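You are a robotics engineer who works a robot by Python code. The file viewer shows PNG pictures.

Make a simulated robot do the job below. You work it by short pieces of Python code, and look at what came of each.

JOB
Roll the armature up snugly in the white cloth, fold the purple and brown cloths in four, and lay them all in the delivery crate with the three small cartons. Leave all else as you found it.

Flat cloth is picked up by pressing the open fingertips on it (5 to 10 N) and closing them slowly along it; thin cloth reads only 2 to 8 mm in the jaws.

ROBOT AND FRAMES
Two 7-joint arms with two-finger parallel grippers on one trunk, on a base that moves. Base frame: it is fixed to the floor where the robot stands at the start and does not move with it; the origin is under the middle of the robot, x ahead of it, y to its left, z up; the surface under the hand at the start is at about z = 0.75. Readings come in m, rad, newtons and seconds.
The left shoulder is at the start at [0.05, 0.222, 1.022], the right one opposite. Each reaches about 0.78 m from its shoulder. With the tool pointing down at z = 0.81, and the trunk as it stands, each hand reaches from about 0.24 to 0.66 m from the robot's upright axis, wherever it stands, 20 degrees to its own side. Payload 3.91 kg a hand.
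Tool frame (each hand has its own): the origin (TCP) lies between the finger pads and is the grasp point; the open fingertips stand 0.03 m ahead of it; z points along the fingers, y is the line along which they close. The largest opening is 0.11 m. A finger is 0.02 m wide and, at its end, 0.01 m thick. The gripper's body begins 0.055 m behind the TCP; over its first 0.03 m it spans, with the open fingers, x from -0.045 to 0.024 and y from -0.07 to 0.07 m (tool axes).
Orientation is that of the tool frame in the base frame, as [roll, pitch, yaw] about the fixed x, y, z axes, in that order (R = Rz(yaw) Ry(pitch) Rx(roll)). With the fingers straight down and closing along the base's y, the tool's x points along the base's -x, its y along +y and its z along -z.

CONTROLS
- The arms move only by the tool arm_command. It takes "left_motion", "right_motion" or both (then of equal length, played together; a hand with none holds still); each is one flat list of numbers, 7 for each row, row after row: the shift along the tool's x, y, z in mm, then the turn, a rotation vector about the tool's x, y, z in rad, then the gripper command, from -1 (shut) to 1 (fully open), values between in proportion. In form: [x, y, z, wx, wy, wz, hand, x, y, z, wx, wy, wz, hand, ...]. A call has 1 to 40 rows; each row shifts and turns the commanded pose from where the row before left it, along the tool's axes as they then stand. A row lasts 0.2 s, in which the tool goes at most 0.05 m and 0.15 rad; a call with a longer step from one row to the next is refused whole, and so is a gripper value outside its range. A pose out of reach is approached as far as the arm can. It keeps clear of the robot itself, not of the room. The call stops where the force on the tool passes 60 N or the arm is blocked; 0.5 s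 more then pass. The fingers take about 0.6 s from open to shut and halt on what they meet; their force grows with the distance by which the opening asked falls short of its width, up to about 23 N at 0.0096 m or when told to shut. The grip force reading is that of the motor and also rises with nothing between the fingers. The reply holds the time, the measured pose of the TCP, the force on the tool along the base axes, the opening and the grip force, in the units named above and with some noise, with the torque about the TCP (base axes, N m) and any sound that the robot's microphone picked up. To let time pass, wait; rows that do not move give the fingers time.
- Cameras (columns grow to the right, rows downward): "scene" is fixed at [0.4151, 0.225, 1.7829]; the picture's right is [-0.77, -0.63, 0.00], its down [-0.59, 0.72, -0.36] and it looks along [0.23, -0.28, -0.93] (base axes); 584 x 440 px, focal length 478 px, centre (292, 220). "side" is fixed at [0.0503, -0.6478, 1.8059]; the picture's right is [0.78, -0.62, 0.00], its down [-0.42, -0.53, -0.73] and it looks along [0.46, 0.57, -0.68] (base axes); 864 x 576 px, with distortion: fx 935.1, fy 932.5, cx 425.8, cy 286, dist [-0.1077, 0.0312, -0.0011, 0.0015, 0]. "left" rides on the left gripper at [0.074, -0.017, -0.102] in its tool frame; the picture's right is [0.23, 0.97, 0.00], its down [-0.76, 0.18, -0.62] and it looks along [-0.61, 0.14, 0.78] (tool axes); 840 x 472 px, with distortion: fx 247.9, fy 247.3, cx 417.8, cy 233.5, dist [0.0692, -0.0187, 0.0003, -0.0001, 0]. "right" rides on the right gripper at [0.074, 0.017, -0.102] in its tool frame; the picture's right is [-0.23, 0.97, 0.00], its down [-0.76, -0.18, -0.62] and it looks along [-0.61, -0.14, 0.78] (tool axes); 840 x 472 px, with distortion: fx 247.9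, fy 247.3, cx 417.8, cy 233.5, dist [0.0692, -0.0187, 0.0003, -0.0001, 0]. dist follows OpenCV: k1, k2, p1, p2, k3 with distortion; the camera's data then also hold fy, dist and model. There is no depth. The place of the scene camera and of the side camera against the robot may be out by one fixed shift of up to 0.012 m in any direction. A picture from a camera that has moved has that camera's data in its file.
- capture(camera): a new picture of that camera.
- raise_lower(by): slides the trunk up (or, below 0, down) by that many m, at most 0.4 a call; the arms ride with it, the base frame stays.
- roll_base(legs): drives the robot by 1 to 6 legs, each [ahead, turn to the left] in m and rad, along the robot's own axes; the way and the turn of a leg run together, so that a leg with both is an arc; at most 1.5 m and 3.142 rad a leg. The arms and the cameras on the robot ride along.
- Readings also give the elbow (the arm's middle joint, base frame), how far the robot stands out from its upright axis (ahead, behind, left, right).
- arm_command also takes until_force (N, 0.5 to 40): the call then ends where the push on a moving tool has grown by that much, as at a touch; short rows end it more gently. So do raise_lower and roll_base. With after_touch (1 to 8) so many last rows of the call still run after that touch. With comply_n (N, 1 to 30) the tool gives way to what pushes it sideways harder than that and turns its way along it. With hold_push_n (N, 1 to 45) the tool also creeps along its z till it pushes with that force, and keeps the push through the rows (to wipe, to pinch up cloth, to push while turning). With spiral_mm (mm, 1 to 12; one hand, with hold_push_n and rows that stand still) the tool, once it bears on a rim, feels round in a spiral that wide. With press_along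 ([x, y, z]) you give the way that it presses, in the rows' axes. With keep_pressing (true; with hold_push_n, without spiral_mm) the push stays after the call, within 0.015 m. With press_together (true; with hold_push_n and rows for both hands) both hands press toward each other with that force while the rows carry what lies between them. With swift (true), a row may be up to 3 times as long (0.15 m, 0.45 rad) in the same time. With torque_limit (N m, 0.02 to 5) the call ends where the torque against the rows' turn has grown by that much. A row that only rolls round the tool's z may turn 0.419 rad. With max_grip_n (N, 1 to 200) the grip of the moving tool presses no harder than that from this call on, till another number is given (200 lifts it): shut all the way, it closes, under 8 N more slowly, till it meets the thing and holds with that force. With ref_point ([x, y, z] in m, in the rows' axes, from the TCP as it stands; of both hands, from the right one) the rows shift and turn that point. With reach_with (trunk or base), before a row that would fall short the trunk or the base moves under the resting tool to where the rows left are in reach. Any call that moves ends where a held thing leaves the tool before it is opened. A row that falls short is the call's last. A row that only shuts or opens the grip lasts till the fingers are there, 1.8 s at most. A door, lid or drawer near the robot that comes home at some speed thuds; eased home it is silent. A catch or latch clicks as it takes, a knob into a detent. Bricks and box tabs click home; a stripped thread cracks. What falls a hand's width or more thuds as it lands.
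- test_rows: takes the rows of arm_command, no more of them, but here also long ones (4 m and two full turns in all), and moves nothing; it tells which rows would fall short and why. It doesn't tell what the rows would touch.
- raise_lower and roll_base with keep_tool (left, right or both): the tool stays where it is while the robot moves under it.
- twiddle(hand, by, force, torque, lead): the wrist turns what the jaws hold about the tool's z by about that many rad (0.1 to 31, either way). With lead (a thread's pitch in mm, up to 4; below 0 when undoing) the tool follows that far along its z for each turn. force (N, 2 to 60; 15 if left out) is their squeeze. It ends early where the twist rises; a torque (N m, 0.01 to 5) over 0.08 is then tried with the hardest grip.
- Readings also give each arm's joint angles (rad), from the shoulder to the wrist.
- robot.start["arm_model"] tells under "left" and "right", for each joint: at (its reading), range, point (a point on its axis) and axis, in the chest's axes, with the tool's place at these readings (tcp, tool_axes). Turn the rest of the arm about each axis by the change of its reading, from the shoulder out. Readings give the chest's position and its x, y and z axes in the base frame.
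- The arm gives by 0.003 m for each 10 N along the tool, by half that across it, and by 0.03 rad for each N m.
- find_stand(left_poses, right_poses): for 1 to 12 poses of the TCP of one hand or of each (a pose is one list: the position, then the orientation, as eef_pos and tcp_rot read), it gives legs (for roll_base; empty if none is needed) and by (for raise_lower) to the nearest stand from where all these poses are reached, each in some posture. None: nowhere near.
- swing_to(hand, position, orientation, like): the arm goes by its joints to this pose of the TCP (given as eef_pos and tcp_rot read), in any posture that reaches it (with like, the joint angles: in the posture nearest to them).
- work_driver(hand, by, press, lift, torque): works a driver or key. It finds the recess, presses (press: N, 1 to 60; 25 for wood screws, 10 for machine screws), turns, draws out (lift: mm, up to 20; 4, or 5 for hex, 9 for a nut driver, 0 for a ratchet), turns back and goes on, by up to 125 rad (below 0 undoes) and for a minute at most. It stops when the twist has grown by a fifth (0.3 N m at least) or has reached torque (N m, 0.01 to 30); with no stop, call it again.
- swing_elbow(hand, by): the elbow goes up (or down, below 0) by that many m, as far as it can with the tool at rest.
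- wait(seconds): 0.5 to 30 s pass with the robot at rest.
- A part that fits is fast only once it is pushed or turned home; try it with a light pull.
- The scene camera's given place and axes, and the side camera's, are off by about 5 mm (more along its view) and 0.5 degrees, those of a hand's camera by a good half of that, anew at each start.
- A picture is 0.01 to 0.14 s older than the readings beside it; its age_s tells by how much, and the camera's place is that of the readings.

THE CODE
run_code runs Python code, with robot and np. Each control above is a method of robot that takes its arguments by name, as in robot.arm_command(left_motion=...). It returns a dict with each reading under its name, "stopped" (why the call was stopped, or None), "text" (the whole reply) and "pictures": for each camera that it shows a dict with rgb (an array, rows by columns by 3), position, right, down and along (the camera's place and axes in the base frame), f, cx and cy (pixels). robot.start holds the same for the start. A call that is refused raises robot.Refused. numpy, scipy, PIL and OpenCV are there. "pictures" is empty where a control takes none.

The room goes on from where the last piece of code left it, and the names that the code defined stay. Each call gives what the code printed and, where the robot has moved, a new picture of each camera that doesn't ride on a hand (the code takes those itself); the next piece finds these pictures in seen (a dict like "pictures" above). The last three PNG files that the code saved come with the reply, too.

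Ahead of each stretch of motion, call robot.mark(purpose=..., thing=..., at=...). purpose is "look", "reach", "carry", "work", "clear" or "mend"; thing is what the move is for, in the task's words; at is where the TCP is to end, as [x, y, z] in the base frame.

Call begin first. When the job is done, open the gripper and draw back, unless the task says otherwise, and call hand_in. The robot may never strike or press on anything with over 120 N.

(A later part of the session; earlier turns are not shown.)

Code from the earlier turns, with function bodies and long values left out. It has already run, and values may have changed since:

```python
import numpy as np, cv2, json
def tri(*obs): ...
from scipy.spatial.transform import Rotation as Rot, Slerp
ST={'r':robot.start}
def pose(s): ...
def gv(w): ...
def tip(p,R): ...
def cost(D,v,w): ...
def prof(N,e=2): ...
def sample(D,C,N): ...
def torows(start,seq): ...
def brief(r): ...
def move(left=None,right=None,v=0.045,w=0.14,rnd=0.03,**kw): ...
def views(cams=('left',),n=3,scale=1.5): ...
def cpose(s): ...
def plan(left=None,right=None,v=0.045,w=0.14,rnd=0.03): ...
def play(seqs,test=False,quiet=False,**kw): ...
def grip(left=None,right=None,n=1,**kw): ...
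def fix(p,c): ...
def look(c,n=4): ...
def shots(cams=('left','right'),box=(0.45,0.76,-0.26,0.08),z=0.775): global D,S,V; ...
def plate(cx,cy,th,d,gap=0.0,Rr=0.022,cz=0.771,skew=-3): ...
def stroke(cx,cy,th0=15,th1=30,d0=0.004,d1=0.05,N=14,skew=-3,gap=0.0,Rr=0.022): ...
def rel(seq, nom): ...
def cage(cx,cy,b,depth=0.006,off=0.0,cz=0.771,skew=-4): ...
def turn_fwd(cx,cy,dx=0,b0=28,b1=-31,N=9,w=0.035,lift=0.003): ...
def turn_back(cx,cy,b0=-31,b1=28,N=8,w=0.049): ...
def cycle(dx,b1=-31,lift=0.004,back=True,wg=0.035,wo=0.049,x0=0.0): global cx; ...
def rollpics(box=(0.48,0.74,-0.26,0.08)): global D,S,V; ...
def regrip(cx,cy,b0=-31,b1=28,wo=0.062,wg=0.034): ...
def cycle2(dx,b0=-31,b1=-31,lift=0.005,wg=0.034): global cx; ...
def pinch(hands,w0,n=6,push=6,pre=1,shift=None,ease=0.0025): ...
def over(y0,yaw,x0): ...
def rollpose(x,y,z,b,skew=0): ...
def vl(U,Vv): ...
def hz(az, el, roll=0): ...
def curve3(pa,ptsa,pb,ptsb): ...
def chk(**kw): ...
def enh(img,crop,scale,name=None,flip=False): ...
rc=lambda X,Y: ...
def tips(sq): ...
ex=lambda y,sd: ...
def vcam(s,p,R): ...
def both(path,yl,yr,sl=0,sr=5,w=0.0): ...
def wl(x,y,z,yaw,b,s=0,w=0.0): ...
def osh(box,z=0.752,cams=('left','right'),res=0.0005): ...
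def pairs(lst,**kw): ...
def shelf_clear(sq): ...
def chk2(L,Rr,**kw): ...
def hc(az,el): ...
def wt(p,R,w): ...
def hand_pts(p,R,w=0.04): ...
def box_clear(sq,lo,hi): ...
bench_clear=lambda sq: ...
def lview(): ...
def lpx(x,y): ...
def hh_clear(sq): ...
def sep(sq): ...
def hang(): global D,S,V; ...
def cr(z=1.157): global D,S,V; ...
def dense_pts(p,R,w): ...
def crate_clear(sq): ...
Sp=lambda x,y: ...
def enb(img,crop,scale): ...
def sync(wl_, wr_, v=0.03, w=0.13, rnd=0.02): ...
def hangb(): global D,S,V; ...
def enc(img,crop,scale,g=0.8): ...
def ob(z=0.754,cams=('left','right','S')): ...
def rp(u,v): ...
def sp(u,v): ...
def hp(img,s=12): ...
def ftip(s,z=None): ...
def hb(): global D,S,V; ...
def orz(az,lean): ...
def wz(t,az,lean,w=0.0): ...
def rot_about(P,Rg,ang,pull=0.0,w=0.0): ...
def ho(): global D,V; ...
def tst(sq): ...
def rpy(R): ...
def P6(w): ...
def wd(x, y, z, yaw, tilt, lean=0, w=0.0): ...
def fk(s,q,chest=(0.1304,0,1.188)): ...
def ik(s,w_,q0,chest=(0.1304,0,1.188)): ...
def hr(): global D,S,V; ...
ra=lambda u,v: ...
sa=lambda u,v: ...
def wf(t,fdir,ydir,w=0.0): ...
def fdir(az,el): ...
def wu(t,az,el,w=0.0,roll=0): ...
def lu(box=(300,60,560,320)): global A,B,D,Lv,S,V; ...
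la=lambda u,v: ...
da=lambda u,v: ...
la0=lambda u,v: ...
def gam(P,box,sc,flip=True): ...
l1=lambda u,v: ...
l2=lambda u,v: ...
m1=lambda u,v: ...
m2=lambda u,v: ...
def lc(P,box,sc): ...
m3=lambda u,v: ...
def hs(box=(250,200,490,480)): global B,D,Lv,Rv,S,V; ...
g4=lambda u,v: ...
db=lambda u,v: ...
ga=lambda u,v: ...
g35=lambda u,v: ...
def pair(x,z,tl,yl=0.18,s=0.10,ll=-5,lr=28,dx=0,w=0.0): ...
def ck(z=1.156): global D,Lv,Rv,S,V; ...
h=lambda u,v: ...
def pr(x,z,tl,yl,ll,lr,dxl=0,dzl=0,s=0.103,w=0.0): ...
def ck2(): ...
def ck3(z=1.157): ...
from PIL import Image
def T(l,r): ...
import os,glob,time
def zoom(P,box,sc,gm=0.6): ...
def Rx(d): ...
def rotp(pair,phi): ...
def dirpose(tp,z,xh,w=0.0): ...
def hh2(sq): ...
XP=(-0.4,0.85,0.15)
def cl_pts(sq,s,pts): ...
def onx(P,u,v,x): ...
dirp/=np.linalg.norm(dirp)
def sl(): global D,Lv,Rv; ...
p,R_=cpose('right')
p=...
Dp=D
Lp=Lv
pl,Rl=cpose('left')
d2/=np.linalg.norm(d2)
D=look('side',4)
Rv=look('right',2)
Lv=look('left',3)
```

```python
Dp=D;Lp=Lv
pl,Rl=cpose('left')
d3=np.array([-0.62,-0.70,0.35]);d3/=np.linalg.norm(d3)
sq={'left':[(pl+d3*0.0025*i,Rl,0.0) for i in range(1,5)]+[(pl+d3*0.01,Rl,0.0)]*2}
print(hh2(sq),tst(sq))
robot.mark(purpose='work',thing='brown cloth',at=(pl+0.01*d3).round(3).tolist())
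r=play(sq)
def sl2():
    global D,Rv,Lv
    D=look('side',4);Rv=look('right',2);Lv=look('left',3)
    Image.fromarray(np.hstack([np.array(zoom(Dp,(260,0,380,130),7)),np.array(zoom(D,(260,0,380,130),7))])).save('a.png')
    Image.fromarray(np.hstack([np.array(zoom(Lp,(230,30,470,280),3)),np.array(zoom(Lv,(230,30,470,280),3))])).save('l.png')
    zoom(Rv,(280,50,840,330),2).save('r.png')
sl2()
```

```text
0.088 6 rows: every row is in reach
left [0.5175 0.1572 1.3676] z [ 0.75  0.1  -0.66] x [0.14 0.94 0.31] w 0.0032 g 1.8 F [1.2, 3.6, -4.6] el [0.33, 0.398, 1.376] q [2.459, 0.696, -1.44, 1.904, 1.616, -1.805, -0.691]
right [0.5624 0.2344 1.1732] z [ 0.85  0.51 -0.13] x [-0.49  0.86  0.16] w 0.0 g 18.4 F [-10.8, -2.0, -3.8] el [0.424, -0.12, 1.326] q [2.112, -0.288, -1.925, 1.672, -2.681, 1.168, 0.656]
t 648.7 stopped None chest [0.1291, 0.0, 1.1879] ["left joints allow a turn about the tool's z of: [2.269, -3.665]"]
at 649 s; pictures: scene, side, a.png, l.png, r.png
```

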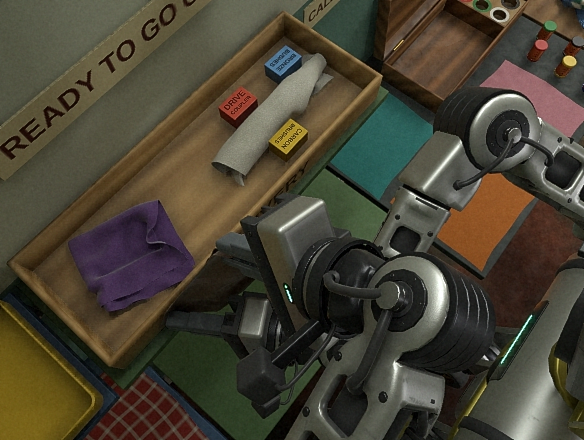

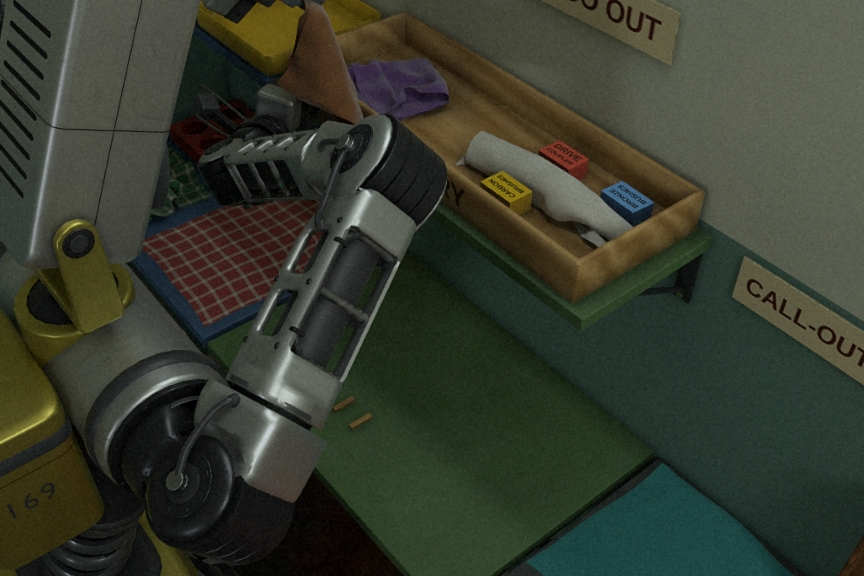

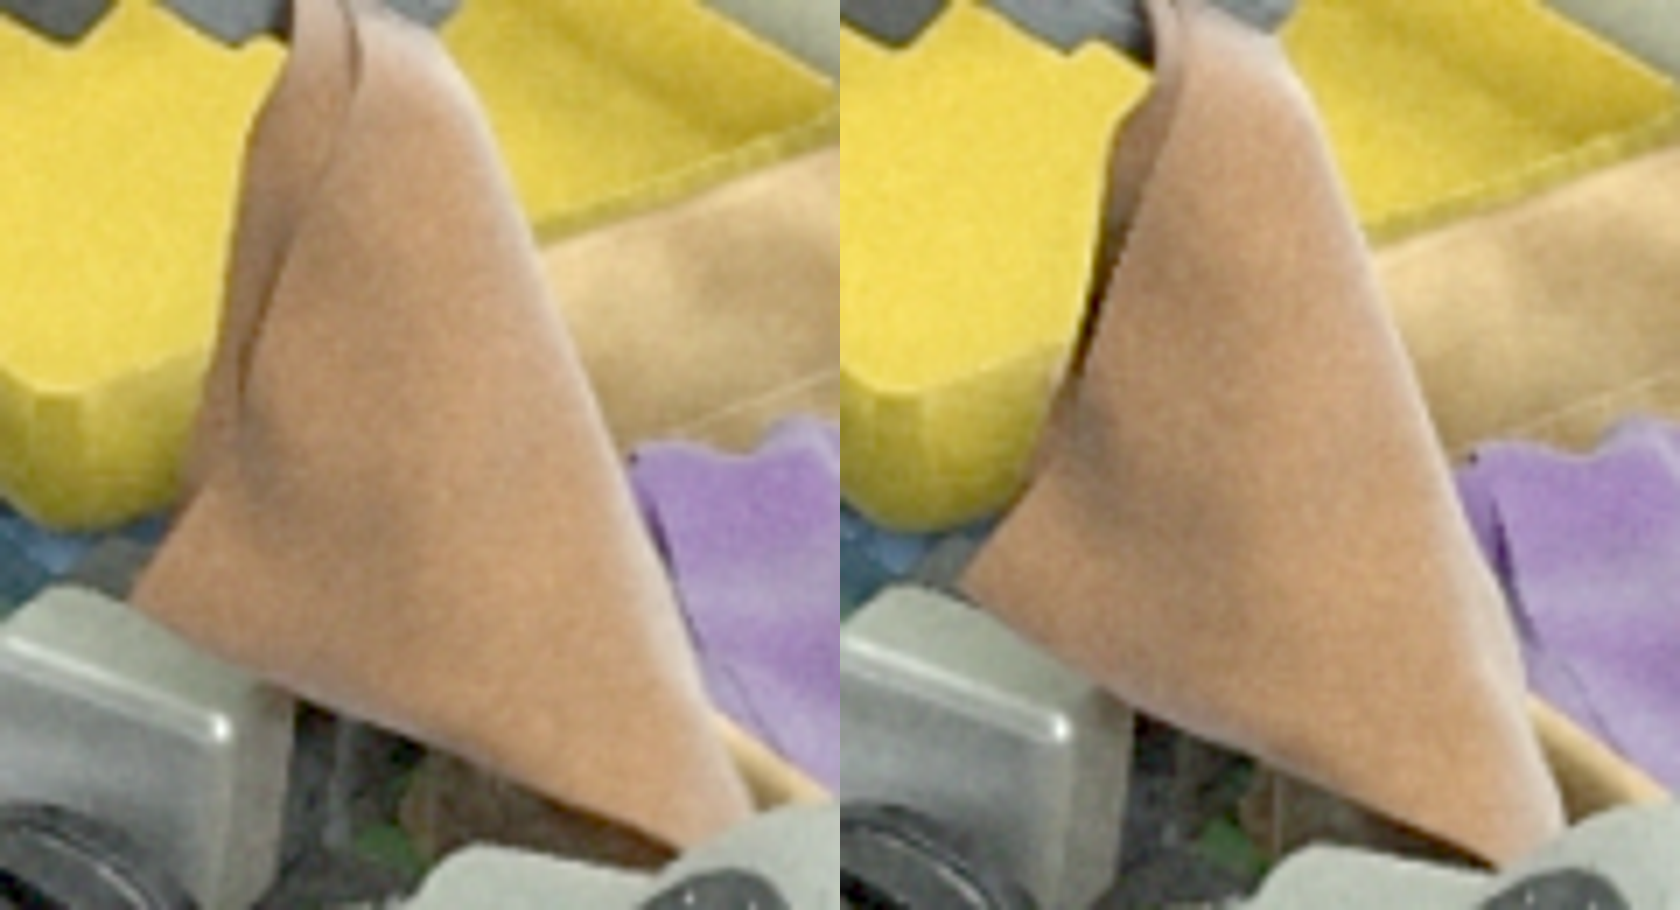

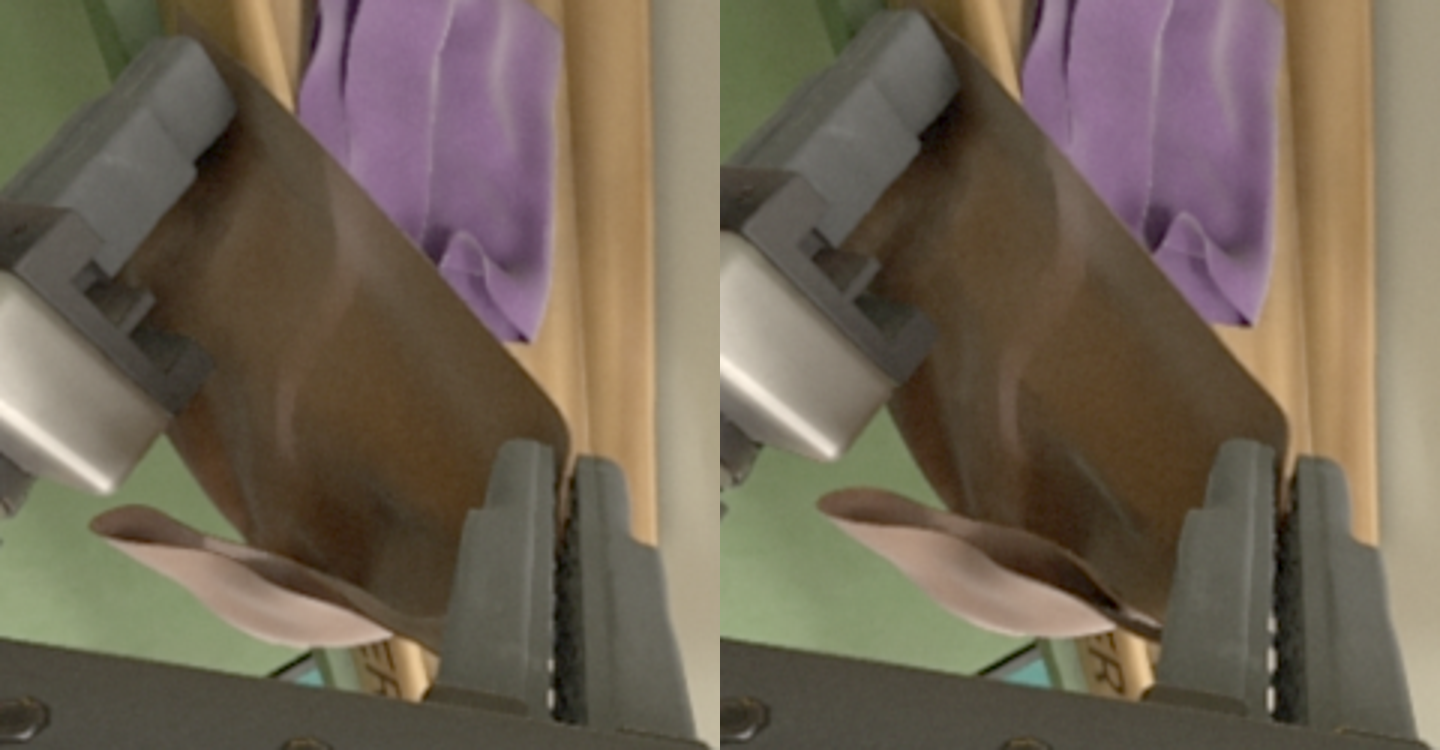

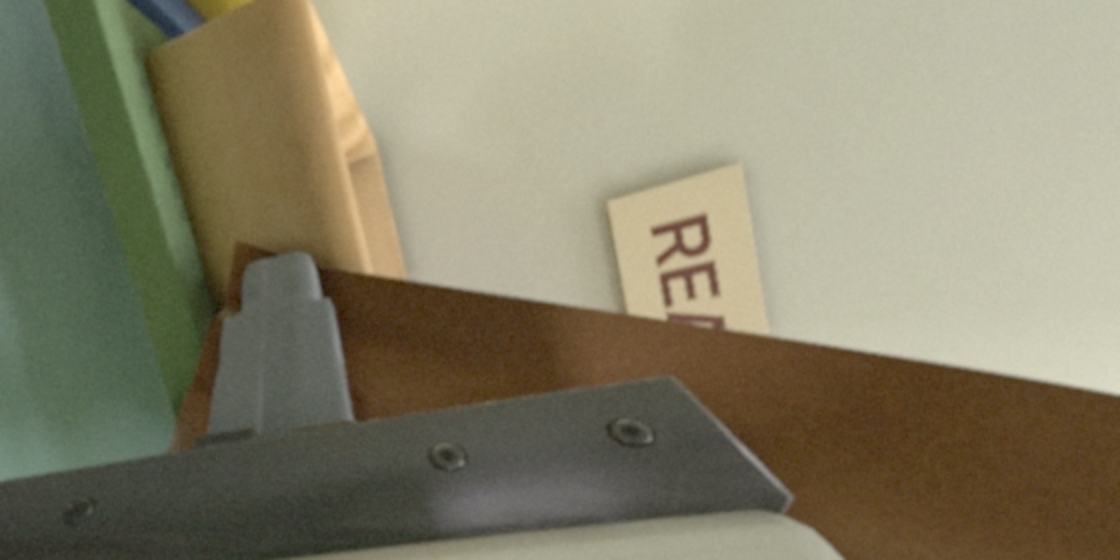

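```python
pl,Rl=cpose('left')
r=play({'left':[(pl,Rl,0.0)]*2+[(pl-dirp*0.003,Rl,0.0)]*2},max_grip_n=200)
PRE=dirpose((0.505,0.19,1.17),(0.85,0.51,-0.13),XP,0.0)
W=[dirpose((0.555,0.24,1.169),(0.85,0.51,-0.13),XP,0.0),PRE]
sq=plan(right=W,v=0.025,w=0.12,rnd=0.02)
t=tst(sq);print(t,hh2(sq))
if 'every row' in t and r['left_gripper_force']>10:
    robot.mark(purpose='mend',thing='brown cloth',at=PRE[0].round(3).tolist())
    play(sq)
    time.sleep(1.5)
    Lv=look('left',2);Rv=look('right',3);S=look('scene',3);D=look('side',3)
    zoom(Lv,(200,20,460,280),4).save('l.png');zoom(Rv,(200,0,840,330),2).save('r.png');zoom(D,(250,0,400,170),6).save('a.png')
```

```text
left [0.5189 0.1582 1.3645] z [ 0.75  0.1  -0.66] x [0.14 0.94 0.31] w 0.0023 g 22.9 F [-0.6, 2.8, -2.8] el [0.331, 0.3999, 1.374] q [2.45, 0.703, -1.442, 1.915, 1.609, -1.799, -0.689]
right [0.5624 0.2344 1.1731] z [ 0.85  0.51 -0.13] x [-0.49  0.86  0.16] w 0.0 g 18.1 F [-10.5, -1.8, -4.1] el [0.424, -0.12, 1.326] q [2.112, -0.288, -1.925, 1.67, -2.681, 1.168, 0.656]
t 650.4 stopped None chest [0.1289, -0.0001, 1.1879] ["left joints allow a turn about the tool's z of: [2.269, -3.665]"]
6 rows: every row is in reach 0.081
left [0.5211 0.1578 1.3638] z [ 0.75  0.1  -0.66] x [0.14 0.94 0.31] w 0.0023 g 23.0 F [1.8, 3.0, -2.9] el [0.331, 0.399, 1.375] q [2.45, 0.702, -1.442, 1.915, 1.607, -1.799, -0.688]
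right [0.4857 0.1743 1.1733] z [ 0.85  0.51 -0.13] x [-0.49  0.86  0.17] w 0.0 g 18.3 F [2.0, -1.2, -1.7] el [0.418, -0.147, 1.353] q [2.196, -0.19, -1.847, 2.073, -2.642, 1.443, 0.763]
t 652.2 stopped None chest [0.1305, -0.0, 1.1883] ["right joints allow a turn about the tool's z of: [2.618, -1.222]"]
at 654 s; pictures: scene, side, l.png, r.png, a.png
```

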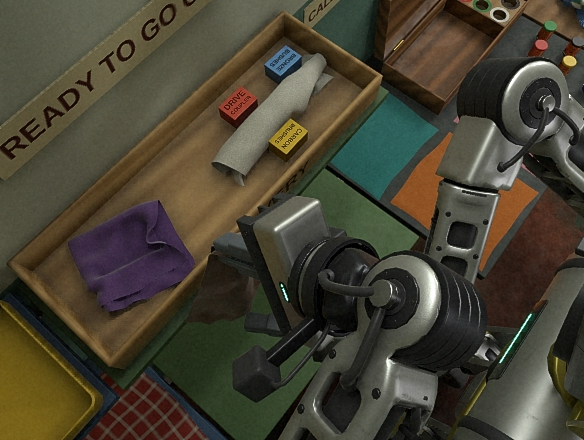

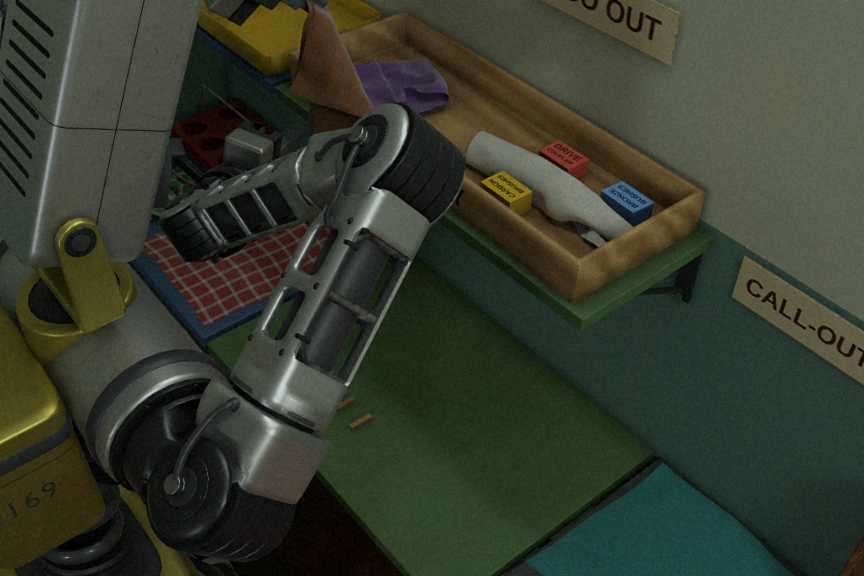

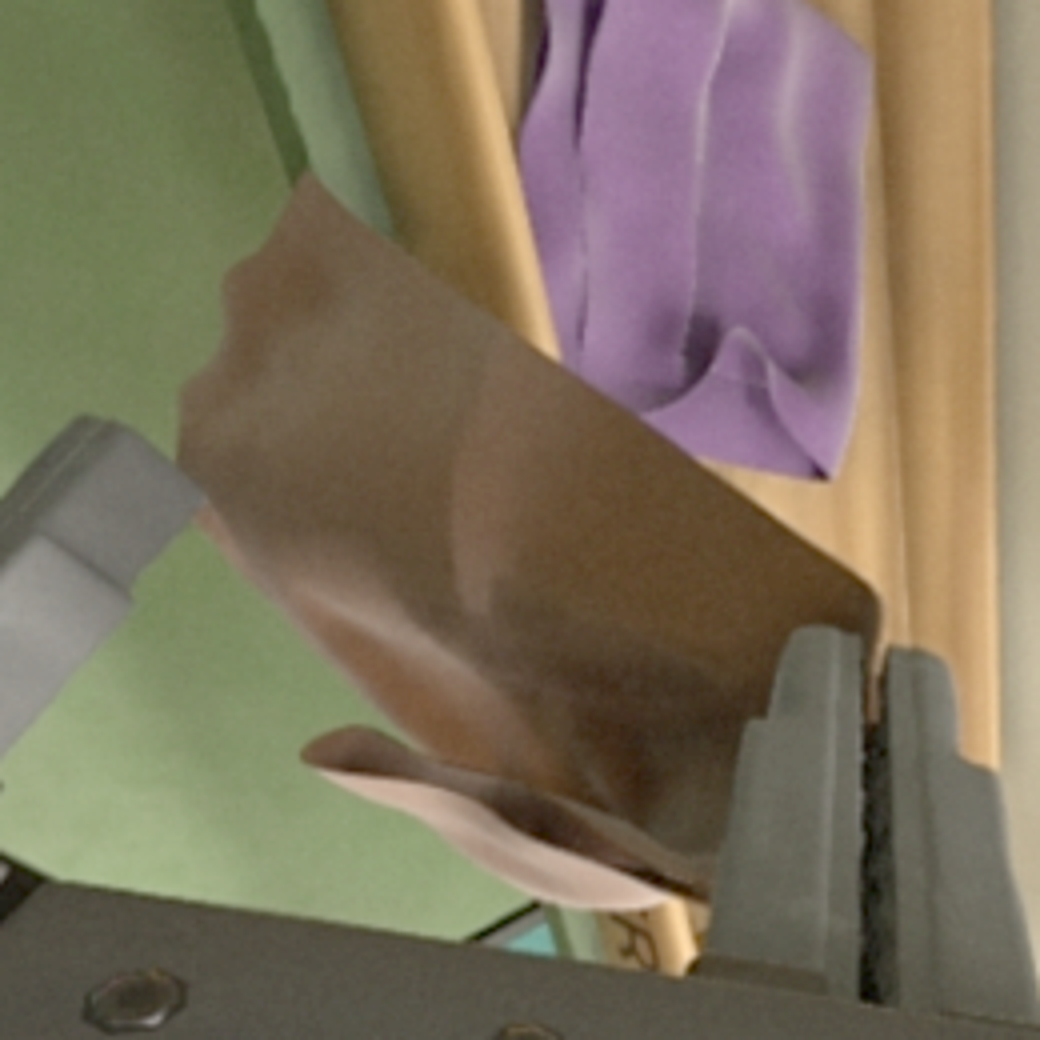

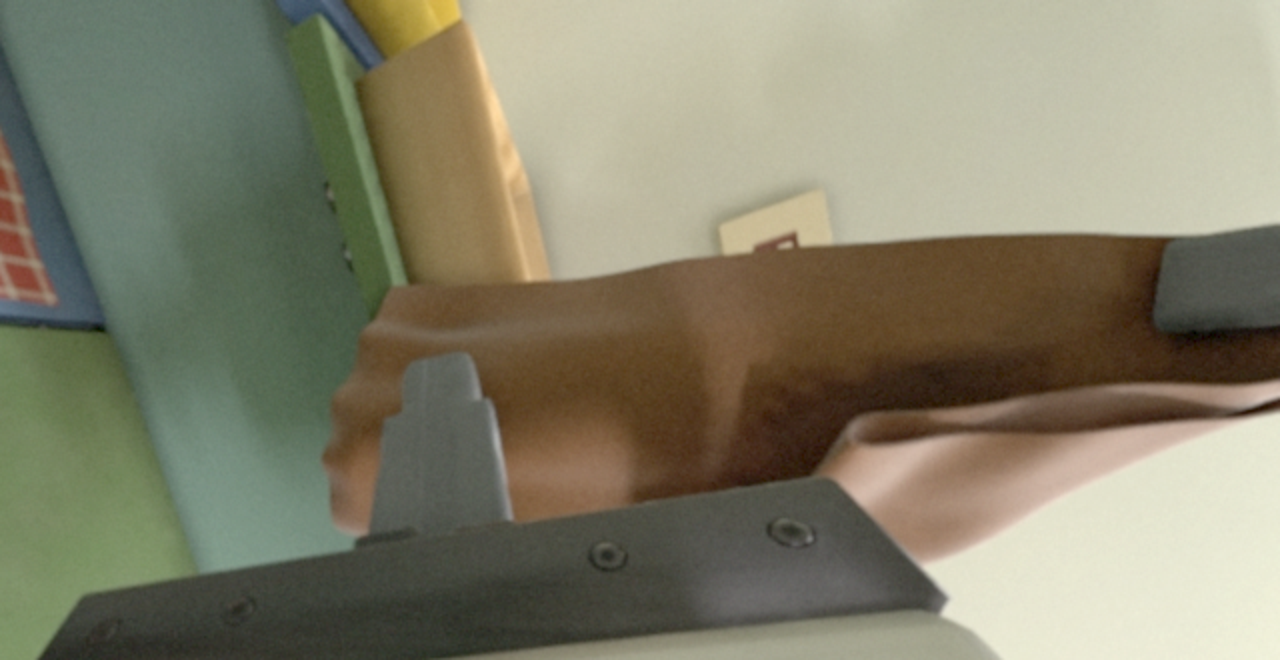

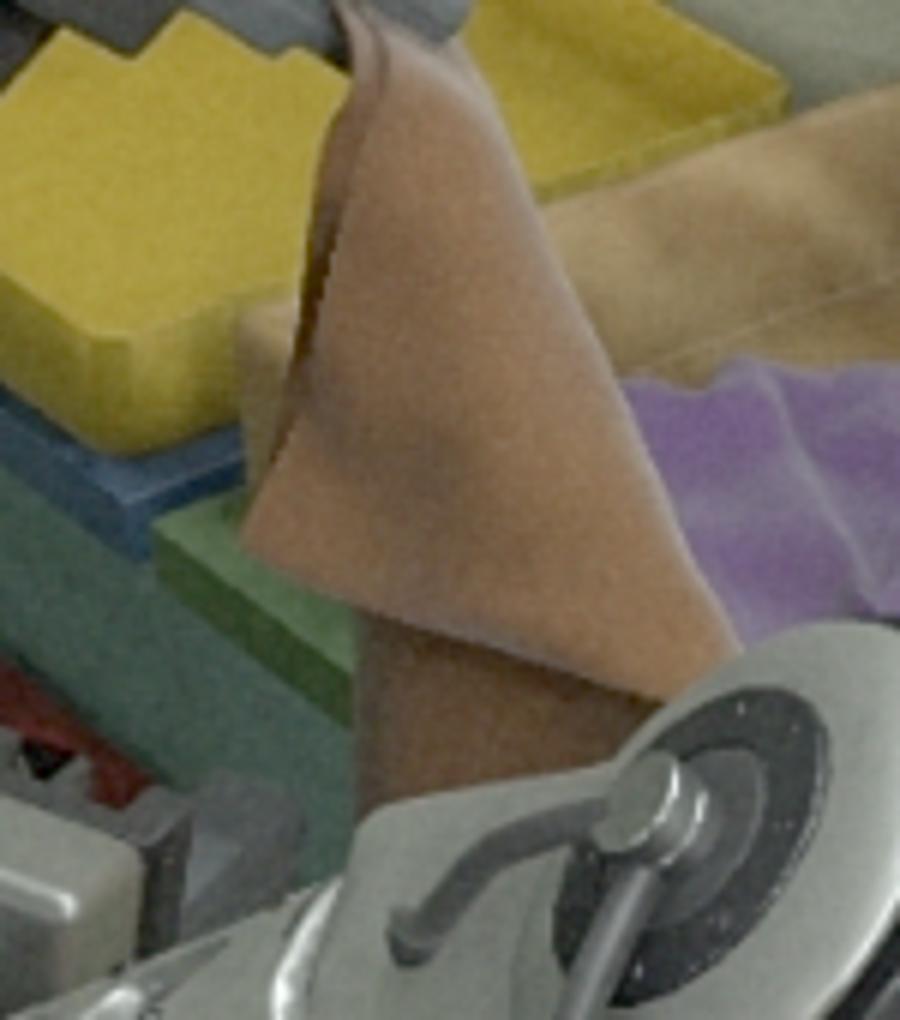

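```python
K=tri((Lv,275,209.25),(Rv,624,216),(D,290,90.8));print('K',K)
print(tri((Lv,275,209.25),(Rv,624,216)),tri((Lv,275,209.25),(D,290,90.8)))
def ray(P,u,v):
    c=np.array(P['position']);d=onx(P,u,v,c[0]+0.01)-c;d/=np.linalg.norm(d)
    if d@np.array(P['along'])<0:d=-d
    return c,d
# crease: plane from side view, plane from right view
def pln(P,a,b):
    c,d1=ray(P,*a);_,d2=ray(P,*b);n=np.cross(d1,d2);return n/np.linalg.norm(n)
n1=pln(D,(290,90.8),(250+500/6,645/6));n2=pln(Rv,(624,216),(200+815/2,477/2))
c_=np.cross(n1,n2);c_/=np.linalg.norm(c_);c_*=np.sign(c_[0]);print('crease dir',c_.round(2))
n1=pln(D,(290,90.8),(250+300/6,390/6));n2=pln(Lv,(275,209.25),(200+480/4,20+800/4))
t_=np.cross(n1,n2);t_/=np.linalg.norm(t_);t_*=np.sign(t_[2]);print('top dir',t_.round(2),'dot',c_@t_)
nn=np.cross(c_,t_);print('n',(nn/np.linalg.norm(nn)).round(2))
tl=cpose('left')[0]+0.03*cpose('left')[1][:,2];print('left tips',tl.round(4),np.linalg.norm(tl-K[0]))
```

```text
K (array([0.4908, 0.1542, 1.2589]), [0.0032, 0.0029, 0.0017])
(array([0.4893, 0.1546, 1.2585]), [0.0028, 0.0028]) (array([0.4897, 0.1518, 1.2603]), [0.0015, 0.0015])
Traceback (most recent call last):
  File "code289", line 4, in ray
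    c=np.array(P['position']);d=onx(P,u,v,c[0]+0.01)-c;d/=np.linalg.norm(d)
                                ~~~^^^^^^^^^^^^^^^^^
  File "code277", line 5, in onx
    a=onz(P,u,v,P['position'][2]-0.01);b=onz(P,u,v,P['position'][2]+0.01);c=np.array(P['position'])
  File "code2", line 11, in onz
    o,r=ray(p,u,v); return o+r*(z-o[2])/r[2]
        ~~~^^^^^^^
  File "code289", line 4, in ray
    c=np.array(P['position']);d=onx(P,u,v,c[0]+0.01)-c;d/=np.linalg.norm(d)
                                ~~~^^^^^^^^^^^^^^^^^
RecursionError: maximum recursion depth exceeded
at 654 s; pictures: none, as the robot has not moved
```

```python
import linecache,ast
src=''.join(linecache.getlines('code2'))
for nd in ast.parse(src).body:
    if isinstance(nd,ast.FunctionDef) and nd.name=='ray':
        s_=ast.get_source_segment(src,nd);print(s_);exec(s_,globals())
# was it redefined later?
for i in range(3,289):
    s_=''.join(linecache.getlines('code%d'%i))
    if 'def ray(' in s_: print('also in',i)
print(tri((Lv,275,209.25),(Rv,624,216),(D,290,90.8)))
def pln(P,a,b):
    d1=ray(P,*a)[1];d2=ray(P,*b)[1];n=np.cross(d1,d2);return n/np.linalg.norm(n)
n1=pln(D,(290,90.8),(250+500/6,645/6));n2=pln(Rv,(624,216),(200+815/2,477/2))
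c_=np.cross(n1,n2);c_/=np.linalg.norm(c_);c_*=np.sign(c_[0]);print('crease dir',c_.round(2))
n1=pln(D,(290,90.8),(250+300/6,390/6));n2=pln(Lv,(275,209.25),(200+480/4,20+800/4))
t_=np.cross(n1,n2);t_/=np.linalg.norm(t_);t_*=np.sign(t_[2]);print('top dir',t_.round(2),'dot',c_@t_)
nn=np.cross(c_,t_);print('n',(nn/np.linalg.norm(nn)).round(2))
tl=cpose('left')[0]+0.03*cpose('left')[1][:,2];print('left tips',tl.round(4),np.linalg.norm(tl-K[0]))
```

```text
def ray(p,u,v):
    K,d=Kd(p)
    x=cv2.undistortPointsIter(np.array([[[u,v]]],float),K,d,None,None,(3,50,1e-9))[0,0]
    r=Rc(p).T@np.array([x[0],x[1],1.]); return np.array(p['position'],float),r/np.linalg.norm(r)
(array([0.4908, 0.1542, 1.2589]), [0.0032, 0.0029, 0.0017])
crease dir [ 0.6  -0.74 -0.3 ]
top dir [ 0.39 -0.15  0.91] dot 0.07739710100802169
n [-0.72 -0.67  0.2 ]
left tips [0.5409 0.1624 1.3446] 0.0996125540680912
at 654 s; pictures: none, as the robot has not moved
```

```python
Kp=K[0];cl_=np.array([0.543,0.160,1.342]);el_=np.array([0.562,0.075,1.21])
h_=(el_-cl_)/np.linalg.norm(el_-cl_)
pl,Rl=cpose('left');qL=ST['r']['left_joint angles'];qR=ST['r']['right_joint angles']
def Rz_(d): return Rot.from_euler('z',d,degrees=True).as_matrix()
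def leftpose(tp,yaw,tilt,phi):
    R_=Rz_(yaw)@Rx(phi)@wd(0,0,0,-90,tilt,-11)[1];return (tip(tp,R_),R_,0.0)
res=[]
for yl in (0.10,0.16,0.22):
  for yaw in (0,15,30,45):
    for tilt,phi in ((50,25),(50,10),(40,10),(50,0),(60,10)):
        LP=leftpose((0.535,yl,1.3446),yaw,tilt,phi)
        q,e1,e2=ik('left',LP,qL)
        print(yl,yaw,tilt,phi,LP[1][:,2].round(2),q.round(2),round(e1,4),round(e2,3)) if (yl==0.16 or yaw==30) else None
```

```text
0.1 30 50 25 [ 0.6   0.46 -0.65] [ 2.6   0.25 -1.69  1.61  1.73 -1.98 -0.2 ] 0.0 0.0
0.1 30 50 10 [ 0.69  0.31 -0.65] [ 2.52  0.37 -1.53  1.73  1.64 -1.94  0.01] 0.0 0.0
0.1 30 40 10 [ 0.58  0.27 -0.77] [ 2.5   0.36 -1.53  1.6   1.76 -1.96 -0.03] 0.0 0.0
0.1 30 50 0 [ 0.75  0.21 -0.63] [ 2.5   0.44 -1.49  1.83  1.61 -1.87  0.14] 0.0 0.0
0.1 30 60 10 [ 0.79  0.34 -0.52] [ 2.52  0.37 -1.54  1.87  1.51 -1.94  0.05] 0.0 0.0
0.16 0 50 25 [ 0.75  0.09 -0.65] [ 2.46  0.71 -1.43  1.94  1.62 -1.8  -0.67] 0.0 0.0
0.16 0 50 10 [ 0.75 -0.08 -0.65] [ 2.42  0.82 -1.37  1.97  1.67 -1.68 -0.55] 0.0 0.0
0.16 0 40 10 [ 0.63 -0.06 -0.77] [ 2.42  0.75 -1.39  1.8   1.79 -1.77 -0.59] 0.0 0.0
0.16 0 50 0 [ 0.75 -0.19 -0.63] [ 2.38  0.9  -1.34  1.99  1.7  -1.58 -0.47] 0.0 0.0
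0.16 0 60 10 [ 0.85 -0.1  -0.52] [ 2.4   0.9  -1.36  2.12  1.54 -1.59 -0.51] 0.0 0.0
0.16 15 50 25 [ 0.7   0.29 -0.65] [ 2.5   0.58 -1.51  1.86  1.61 -1.94 -0.45] 0.0 0.0
0.16 15 50 10 [ 0.75  0.12 -0.65] [ 2.47  0.69 -1.44  1.93  1.62 -1.82 -0.3 ] 0.0 0.0
0.16 15 40 10 [ 0.62  0.11 -0.77] [ 2.47  0.65 -1.46  1.77  1.75 -1.87 -0.34] 0.0 0.0
0.16 15 50 0 [ 0.78  0.01 -0.63] [ 2.45  0.78 -1.4   1.98  1.62 -1.73 -0.19] 0.0 0.0
0.16 15 60 10 [ 0.85  0.12 -0.52] [ 2.46  0.74 -1.43  2.08  1.48 -1.78 -0.26] 0.0 0.0
0.16 30 50 25 [ 0.6   0.46 -0.65] [ 2.61  0.44 -1.7   1.75  1.69 -1.98 -0.27] 0.0 0.0
0.16 30 50 10 [ 0.69  0.31 -0.65] [ 2.51  0.56 -1.52  1.85  1.62 -1.95 -0.08] 0.0 0.0
0.16 30 40 10 [ 0.58  0.27 -0.77] [ 2.5   0.54 -1.53  1.7   1.74 -1.97 -0.11] 0.0 0.0
0.16 30 50 0 [ 0.75  0.21 -0.63] [ 2.49  0.64 -1.48  1.92  1.59 -1.87  0.04] 0.0 0.0
0.16 30 60 10 [ 0.79  0.34 -0.52] [ 2.51  0.57 -1.52  1.99  1.48 -1.94 -0.04] 0.0 0.0
0.16 45 50 25 [ 0.47  0.6  -0.65] [ 2.72  0.28 -1.93  1.6   1.83 -1.98 -0.13] 0.0 0.0
0.16 45 50 10 [ 0.59  0.48 -0.65] [ 2.63  0.42 -1.73  1.73  1.71 -1.98  0.1 ] 0.0 0.0
0.16 45 40 10 [ 0.49  0.41 -0.77] [ 2.62  0.42 -1.74  1.6   1.83 -1.98  0.07] 0.0 0.0
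0.16 45 50 0 [ 0.67  0.4  -0.63] [ 2.55  0.5  -1.6   1.82  1.62 -1.98  0.25] 0.0 0.0
0.16 45 60 10 [ 0.67  0.53 -0.52] [ 2.64  0.41 -1.74  1.85  1.59 -1.98  0.13] 0.0 0.0
0.22 30 50 25 [ 0.6   0.46 -0.65] [ 2.63  0.62 -1.72  1.84  1.64 -1.98 -0.37] 0.0 0.0
0.22 30 50 10 [ 0.69  0.31 -0.65] [ 2.5   0.75 -1.51  1.92  1.57 -1.96 -0.2 ] 0.0 0.0
0.22 30 40 10 [ 0.58  0.27 -0.77] [ 2.51  0.71 -1.55  1.76  1.71 -1.98 -0.23] 0.0 0.0
0.22 30 50 0 [ 0.75  0.21 -0.63] [ 2.48  0.83 -1.47  1.98  1.56 -1.88 -0.1 ] 0.0 0.0
0.22 30 60 10 [ 0.79  0.34 -0.52] [ 2.5   0.78 -1.51  2.07  1.44 -1.94 -0.18] 0.0 0.0
at 654 s; pictures: none, as the robot has not moved
```

```python
n0=np.cross(h_,(Kp-cl_)-h_*((Kp-cl_)@h_));n0/=np.linalg.norm(n0);print(n0.round(2))
dg0=(el_-Kp)/np.linalg.norm(el_-Kp)+(cl_-Kp)/np.linalg.norm(cl_-Kp);dg0/=np.linalg.norm(dg0);print(dg0.round(2))
def rightpose(tp,az,pit,roll,w=0.0):
    z=np.array([np.cos(np.radians(az))*np.cos(np.radians(pit)),np.sin(np.radians(az))*np.cos(np.radians(pit)),np.sin(np.radians(pit))])
    l=np.cross([0,0,1],z);l/=np.linalg.norm(l);u=np.cross(z,l)
    return dirpose(tp,z,l*np.cos(np.radians(roll))+u*np.sin(np.radians(roll)),w)
for tp,yaw,tilt,phi in (((0.535,0.15,1.335),25,40,12),((0.535,0.13,1.335),25,40,12),((0.535,0.15,1.335),35,42,8)):
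    LP=leftpose(tp,yaw,tilt,phi);Q=Rz_(yaw);K2=np.array(tp)+Q@(Kp-tl);n2=Q@n0;dg=Q@dg0
    print(tp,yaw,'K',K2.round(3),'n',n2.round(2),'dg',dg.round(2),'elbow',(np.array(tp)+Q@(el_-tl)).round(3),tst({'left':[LP]})[:200])
    for az,pit,roll in ((10,0,50),(15,-5,55),(20,0,55)):
        RP=rightpose(K2+0.028*dg,az,pit,roll,0.04)
        print('   ',az,pit,roll,'mism',round(np.degrees(np.arccos(abs(RP[1][:,1]@n2)))),hh2({'left':[LP],'right':[RP]}),ik('right',RP,qR)[0].round(2),tst({'left':[LP],'right':[RP]})[:200])
```

```text
[ 0.55  0.74 -0.4 ]
[ 0.83 -0.45  0.31]
(0.535, 0.15, 1.335) 25 K [0.493 0.121 1.249] n [ 0.19  0.9  -0.4 ] dg [ 0.95 -0.06  0.31] elbow [0.591 0.08  1.2  ] 1 rows: every row is in reach
    10 0 50 mism 25 0.032 [ 2.12 -0.13 -1.58  2.06 -2.57  1.92  1.21] 1 rows: every row is in reach
    15 -5 55 mism 29 0.021 [ 2.1  -0.05 -1.52  2.1  -2.52  1.81  1.23] 1 rows: every row is in reach
    20 0 55 mism 30 0.035 [ 2.07  0.   -1.58  2.18 -2.67  1.76  1.24] 1 rows: every row is in reach
(0.535, 0.13, 1.335) 25 K [0.493 0.101 1.249] n [ 0.19  0.9  -0.4 ] dg [ 0.95 -0.06  0.31] elbow [0.591 0.06  1.2  ] 1 rows: every row is in reach
    10 0 50 mism 25 0.032 [ 2.12 -0.07 -1.59  2.14 -2.56  1.93  1.22] 1 rows: every row is in reach
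    15 -5 55 mism 29 0.021 [ 2.1   0.02 -1.52  2.18 -2.51  1.82  1.24] 1 rows: every row is in reach
    20 0 55 mism 30 0.035 [ 2.07  0.07 -1.58  2.25 -2.67  1.76  1.25] 1 rows: every row is in reach
(0.535, 0.15, 1.335) 35 K [0.499 0.115 1.249] n [ 0.03  0.92 -0.4 ] dg [0.94 0.11 0.31] elbow [0.602 0.09  1.2  ] 1 rows: every row is in reach
    10 0 50 mism 19 0.027 [ 2.12 -0.11 -1.59  2.06 -2.57  1.9   1.21] 1 rows: every row is in reach
    15 -5 55 mism 21 0.011 [ 2.09 -0.03 -1.53  2.1  -2.52  1.8   1.23] 1 rows: every row is in reach
    20 0 55 mism 22 0.025 [ 2.07  0.02 -1.58  2.18 -2.68  1.74  1.24] 1 rows: every row is in reach
at 654 s; pictures: scene, side
```

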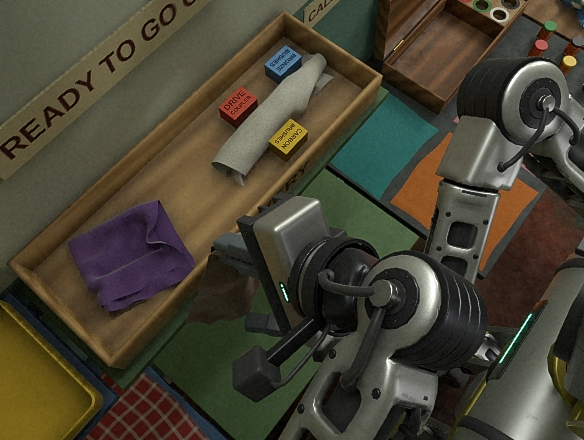

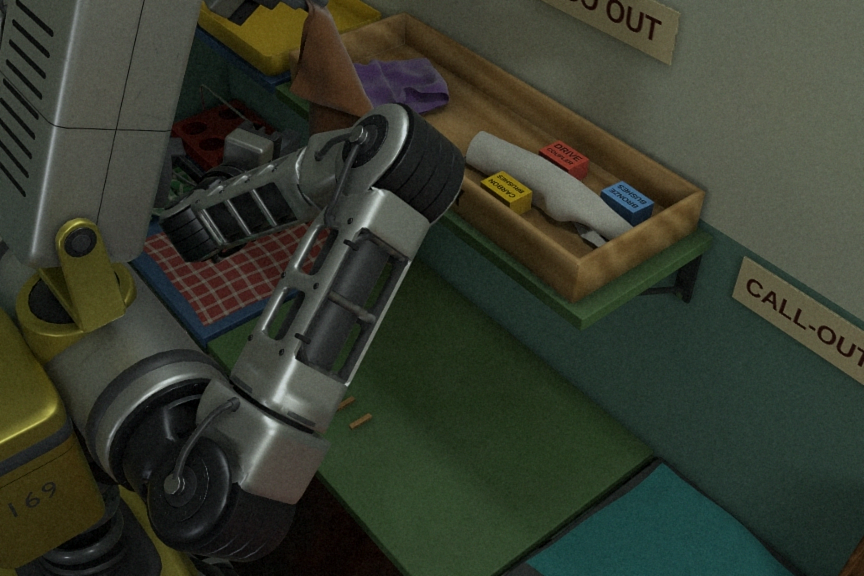

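```python
tp=(0.535,0.15,1.345);yaw=32
LP=leftpose(tp,yaw,40,8);LM=leftpose((0.538,0.156,1.345),16,45,16)
K2=np.array(tp)+Rz_(yaw)@(Kp-tl);print(K2.round(3))
RP=rightpose(K2+np.array([-0.028,-0.005,-0.005]),17,0,50,0.04);RM=rightpose((0.472,0.15,1.195),24,-3,28,0.02)
sq=sync([LM,LP],[RM,RP],v=0.02,w=0.08)
t=tst(sq);print(t,hh2(sq))
if 'every row' in t and hh2(sq)>0.015:
    robot.mark(purpose='reach',thing='brown cloth',at=RP[0].round(3).tolist())
    play(sq)
    time.sleep(1.5)
    Lv=look('left',2);Rv=look('right',3);S=look('scene',3);D=look('side',3)
    zoom(Lv,(200,20,460,280),4).save('l.png');zoom(Rv,(200,0,700,330),3).save('r.png');zoom(D,(250,0,400,170),6).save('a.png')
```

```text
[0.497 0.116 1.259]
12 rows: right hand would fall short: row 7, 8, 9, 10, 11, 12 (row 7: the arm would meet the robot's body; short by 0.007 m and 0.052 rad; no clear posture reaches the last pose from here; it does with the base -0.1 m ahead and 0.0 to the left; it does with th 0.076
at 654 s; pictures: scene, side
```

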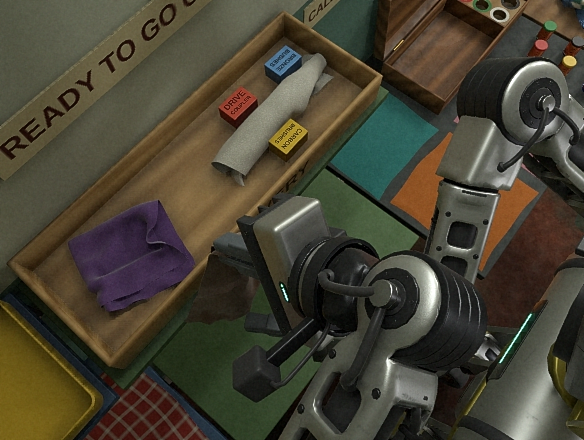

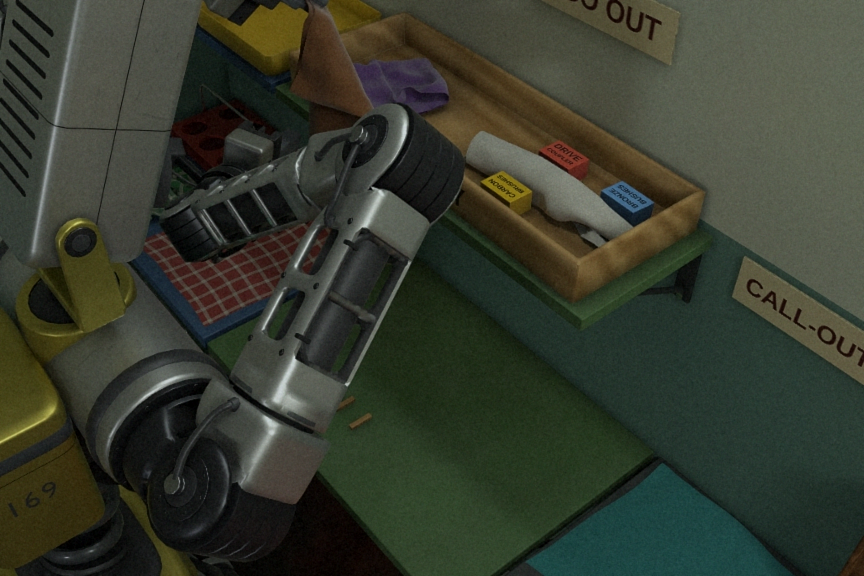

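```python
tp=(0.542,0.15,1.35);yaw=32
LP=leftpose(tp,yaw,40,8);LM=leftpose((0.542,0.157,1.347),12,46,18)
K2=np.array(tp)+Rz_(yaw)@(Kp-tl);print(K2.round(3))
RP=rightpose((0.503,0.098,1.208),17,0,52,0.044);RM=rightpose((0.50,0.135,1.185),24,-3,30,0.022)
sq=sync([LM,LP],[RM,RP],v=0.02,w=0.08)
t=tst(sq);print(t,hh2(sq))
if 'every row' in t and hh2(sq)>0.015:
    robot.mark(purpose='reach',thing='brown cloth',at=RP[0].round(3).tolist())
    play(sq)
    time.sleep(1.5)
    Lv=look('left',2);Rv=look('right',3);S=look('scene',3);D=look('side',3)
    zoom(Lv,(200,20,460,280),4).save('l.png');zoom(Rv,(200,0,700,330),3).save('r.png');zoom(D,(250,0,400,170),6).save('a.png')
```

```text
[0.504 0.116 1.264]
12 rows: every row is in reach 0.083
left [0.5258 0.1403 1.3733] z [ 0.58  0.26 -0.77] x [-0.42  0.91 -0.01] w 0.0023 g 23.2 F [-1.2, 1.8, -1.4] el [0.324, 0.344, 1.419] q [2.594, 0.489, -1.663, 1.641, 1.801, -1.878, -0.094]
right [0.4741 0.0898 1.2077] z [ 0.96  0.29 -0.  ] x [-0.18  0.59  0.79] w 0.0426 g 0.1 F [-0.2, -1.4, -1.5] el [0.388, -0.164, 1.394] q [2.374, -0.131, -1.838, 2.281, -2.473, 1.74, 1.658]
t 657.5 stopped None chest [0.1303, -0.0, 1.1878] ["left joints allow a turn about the tool's z of: [2.793, -3.142]", "right joints allow a turn about the tool's z of: [1.745, -1.047]"]
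at 658 s; pictures: scene, side, l.png, r.png, a.png
```

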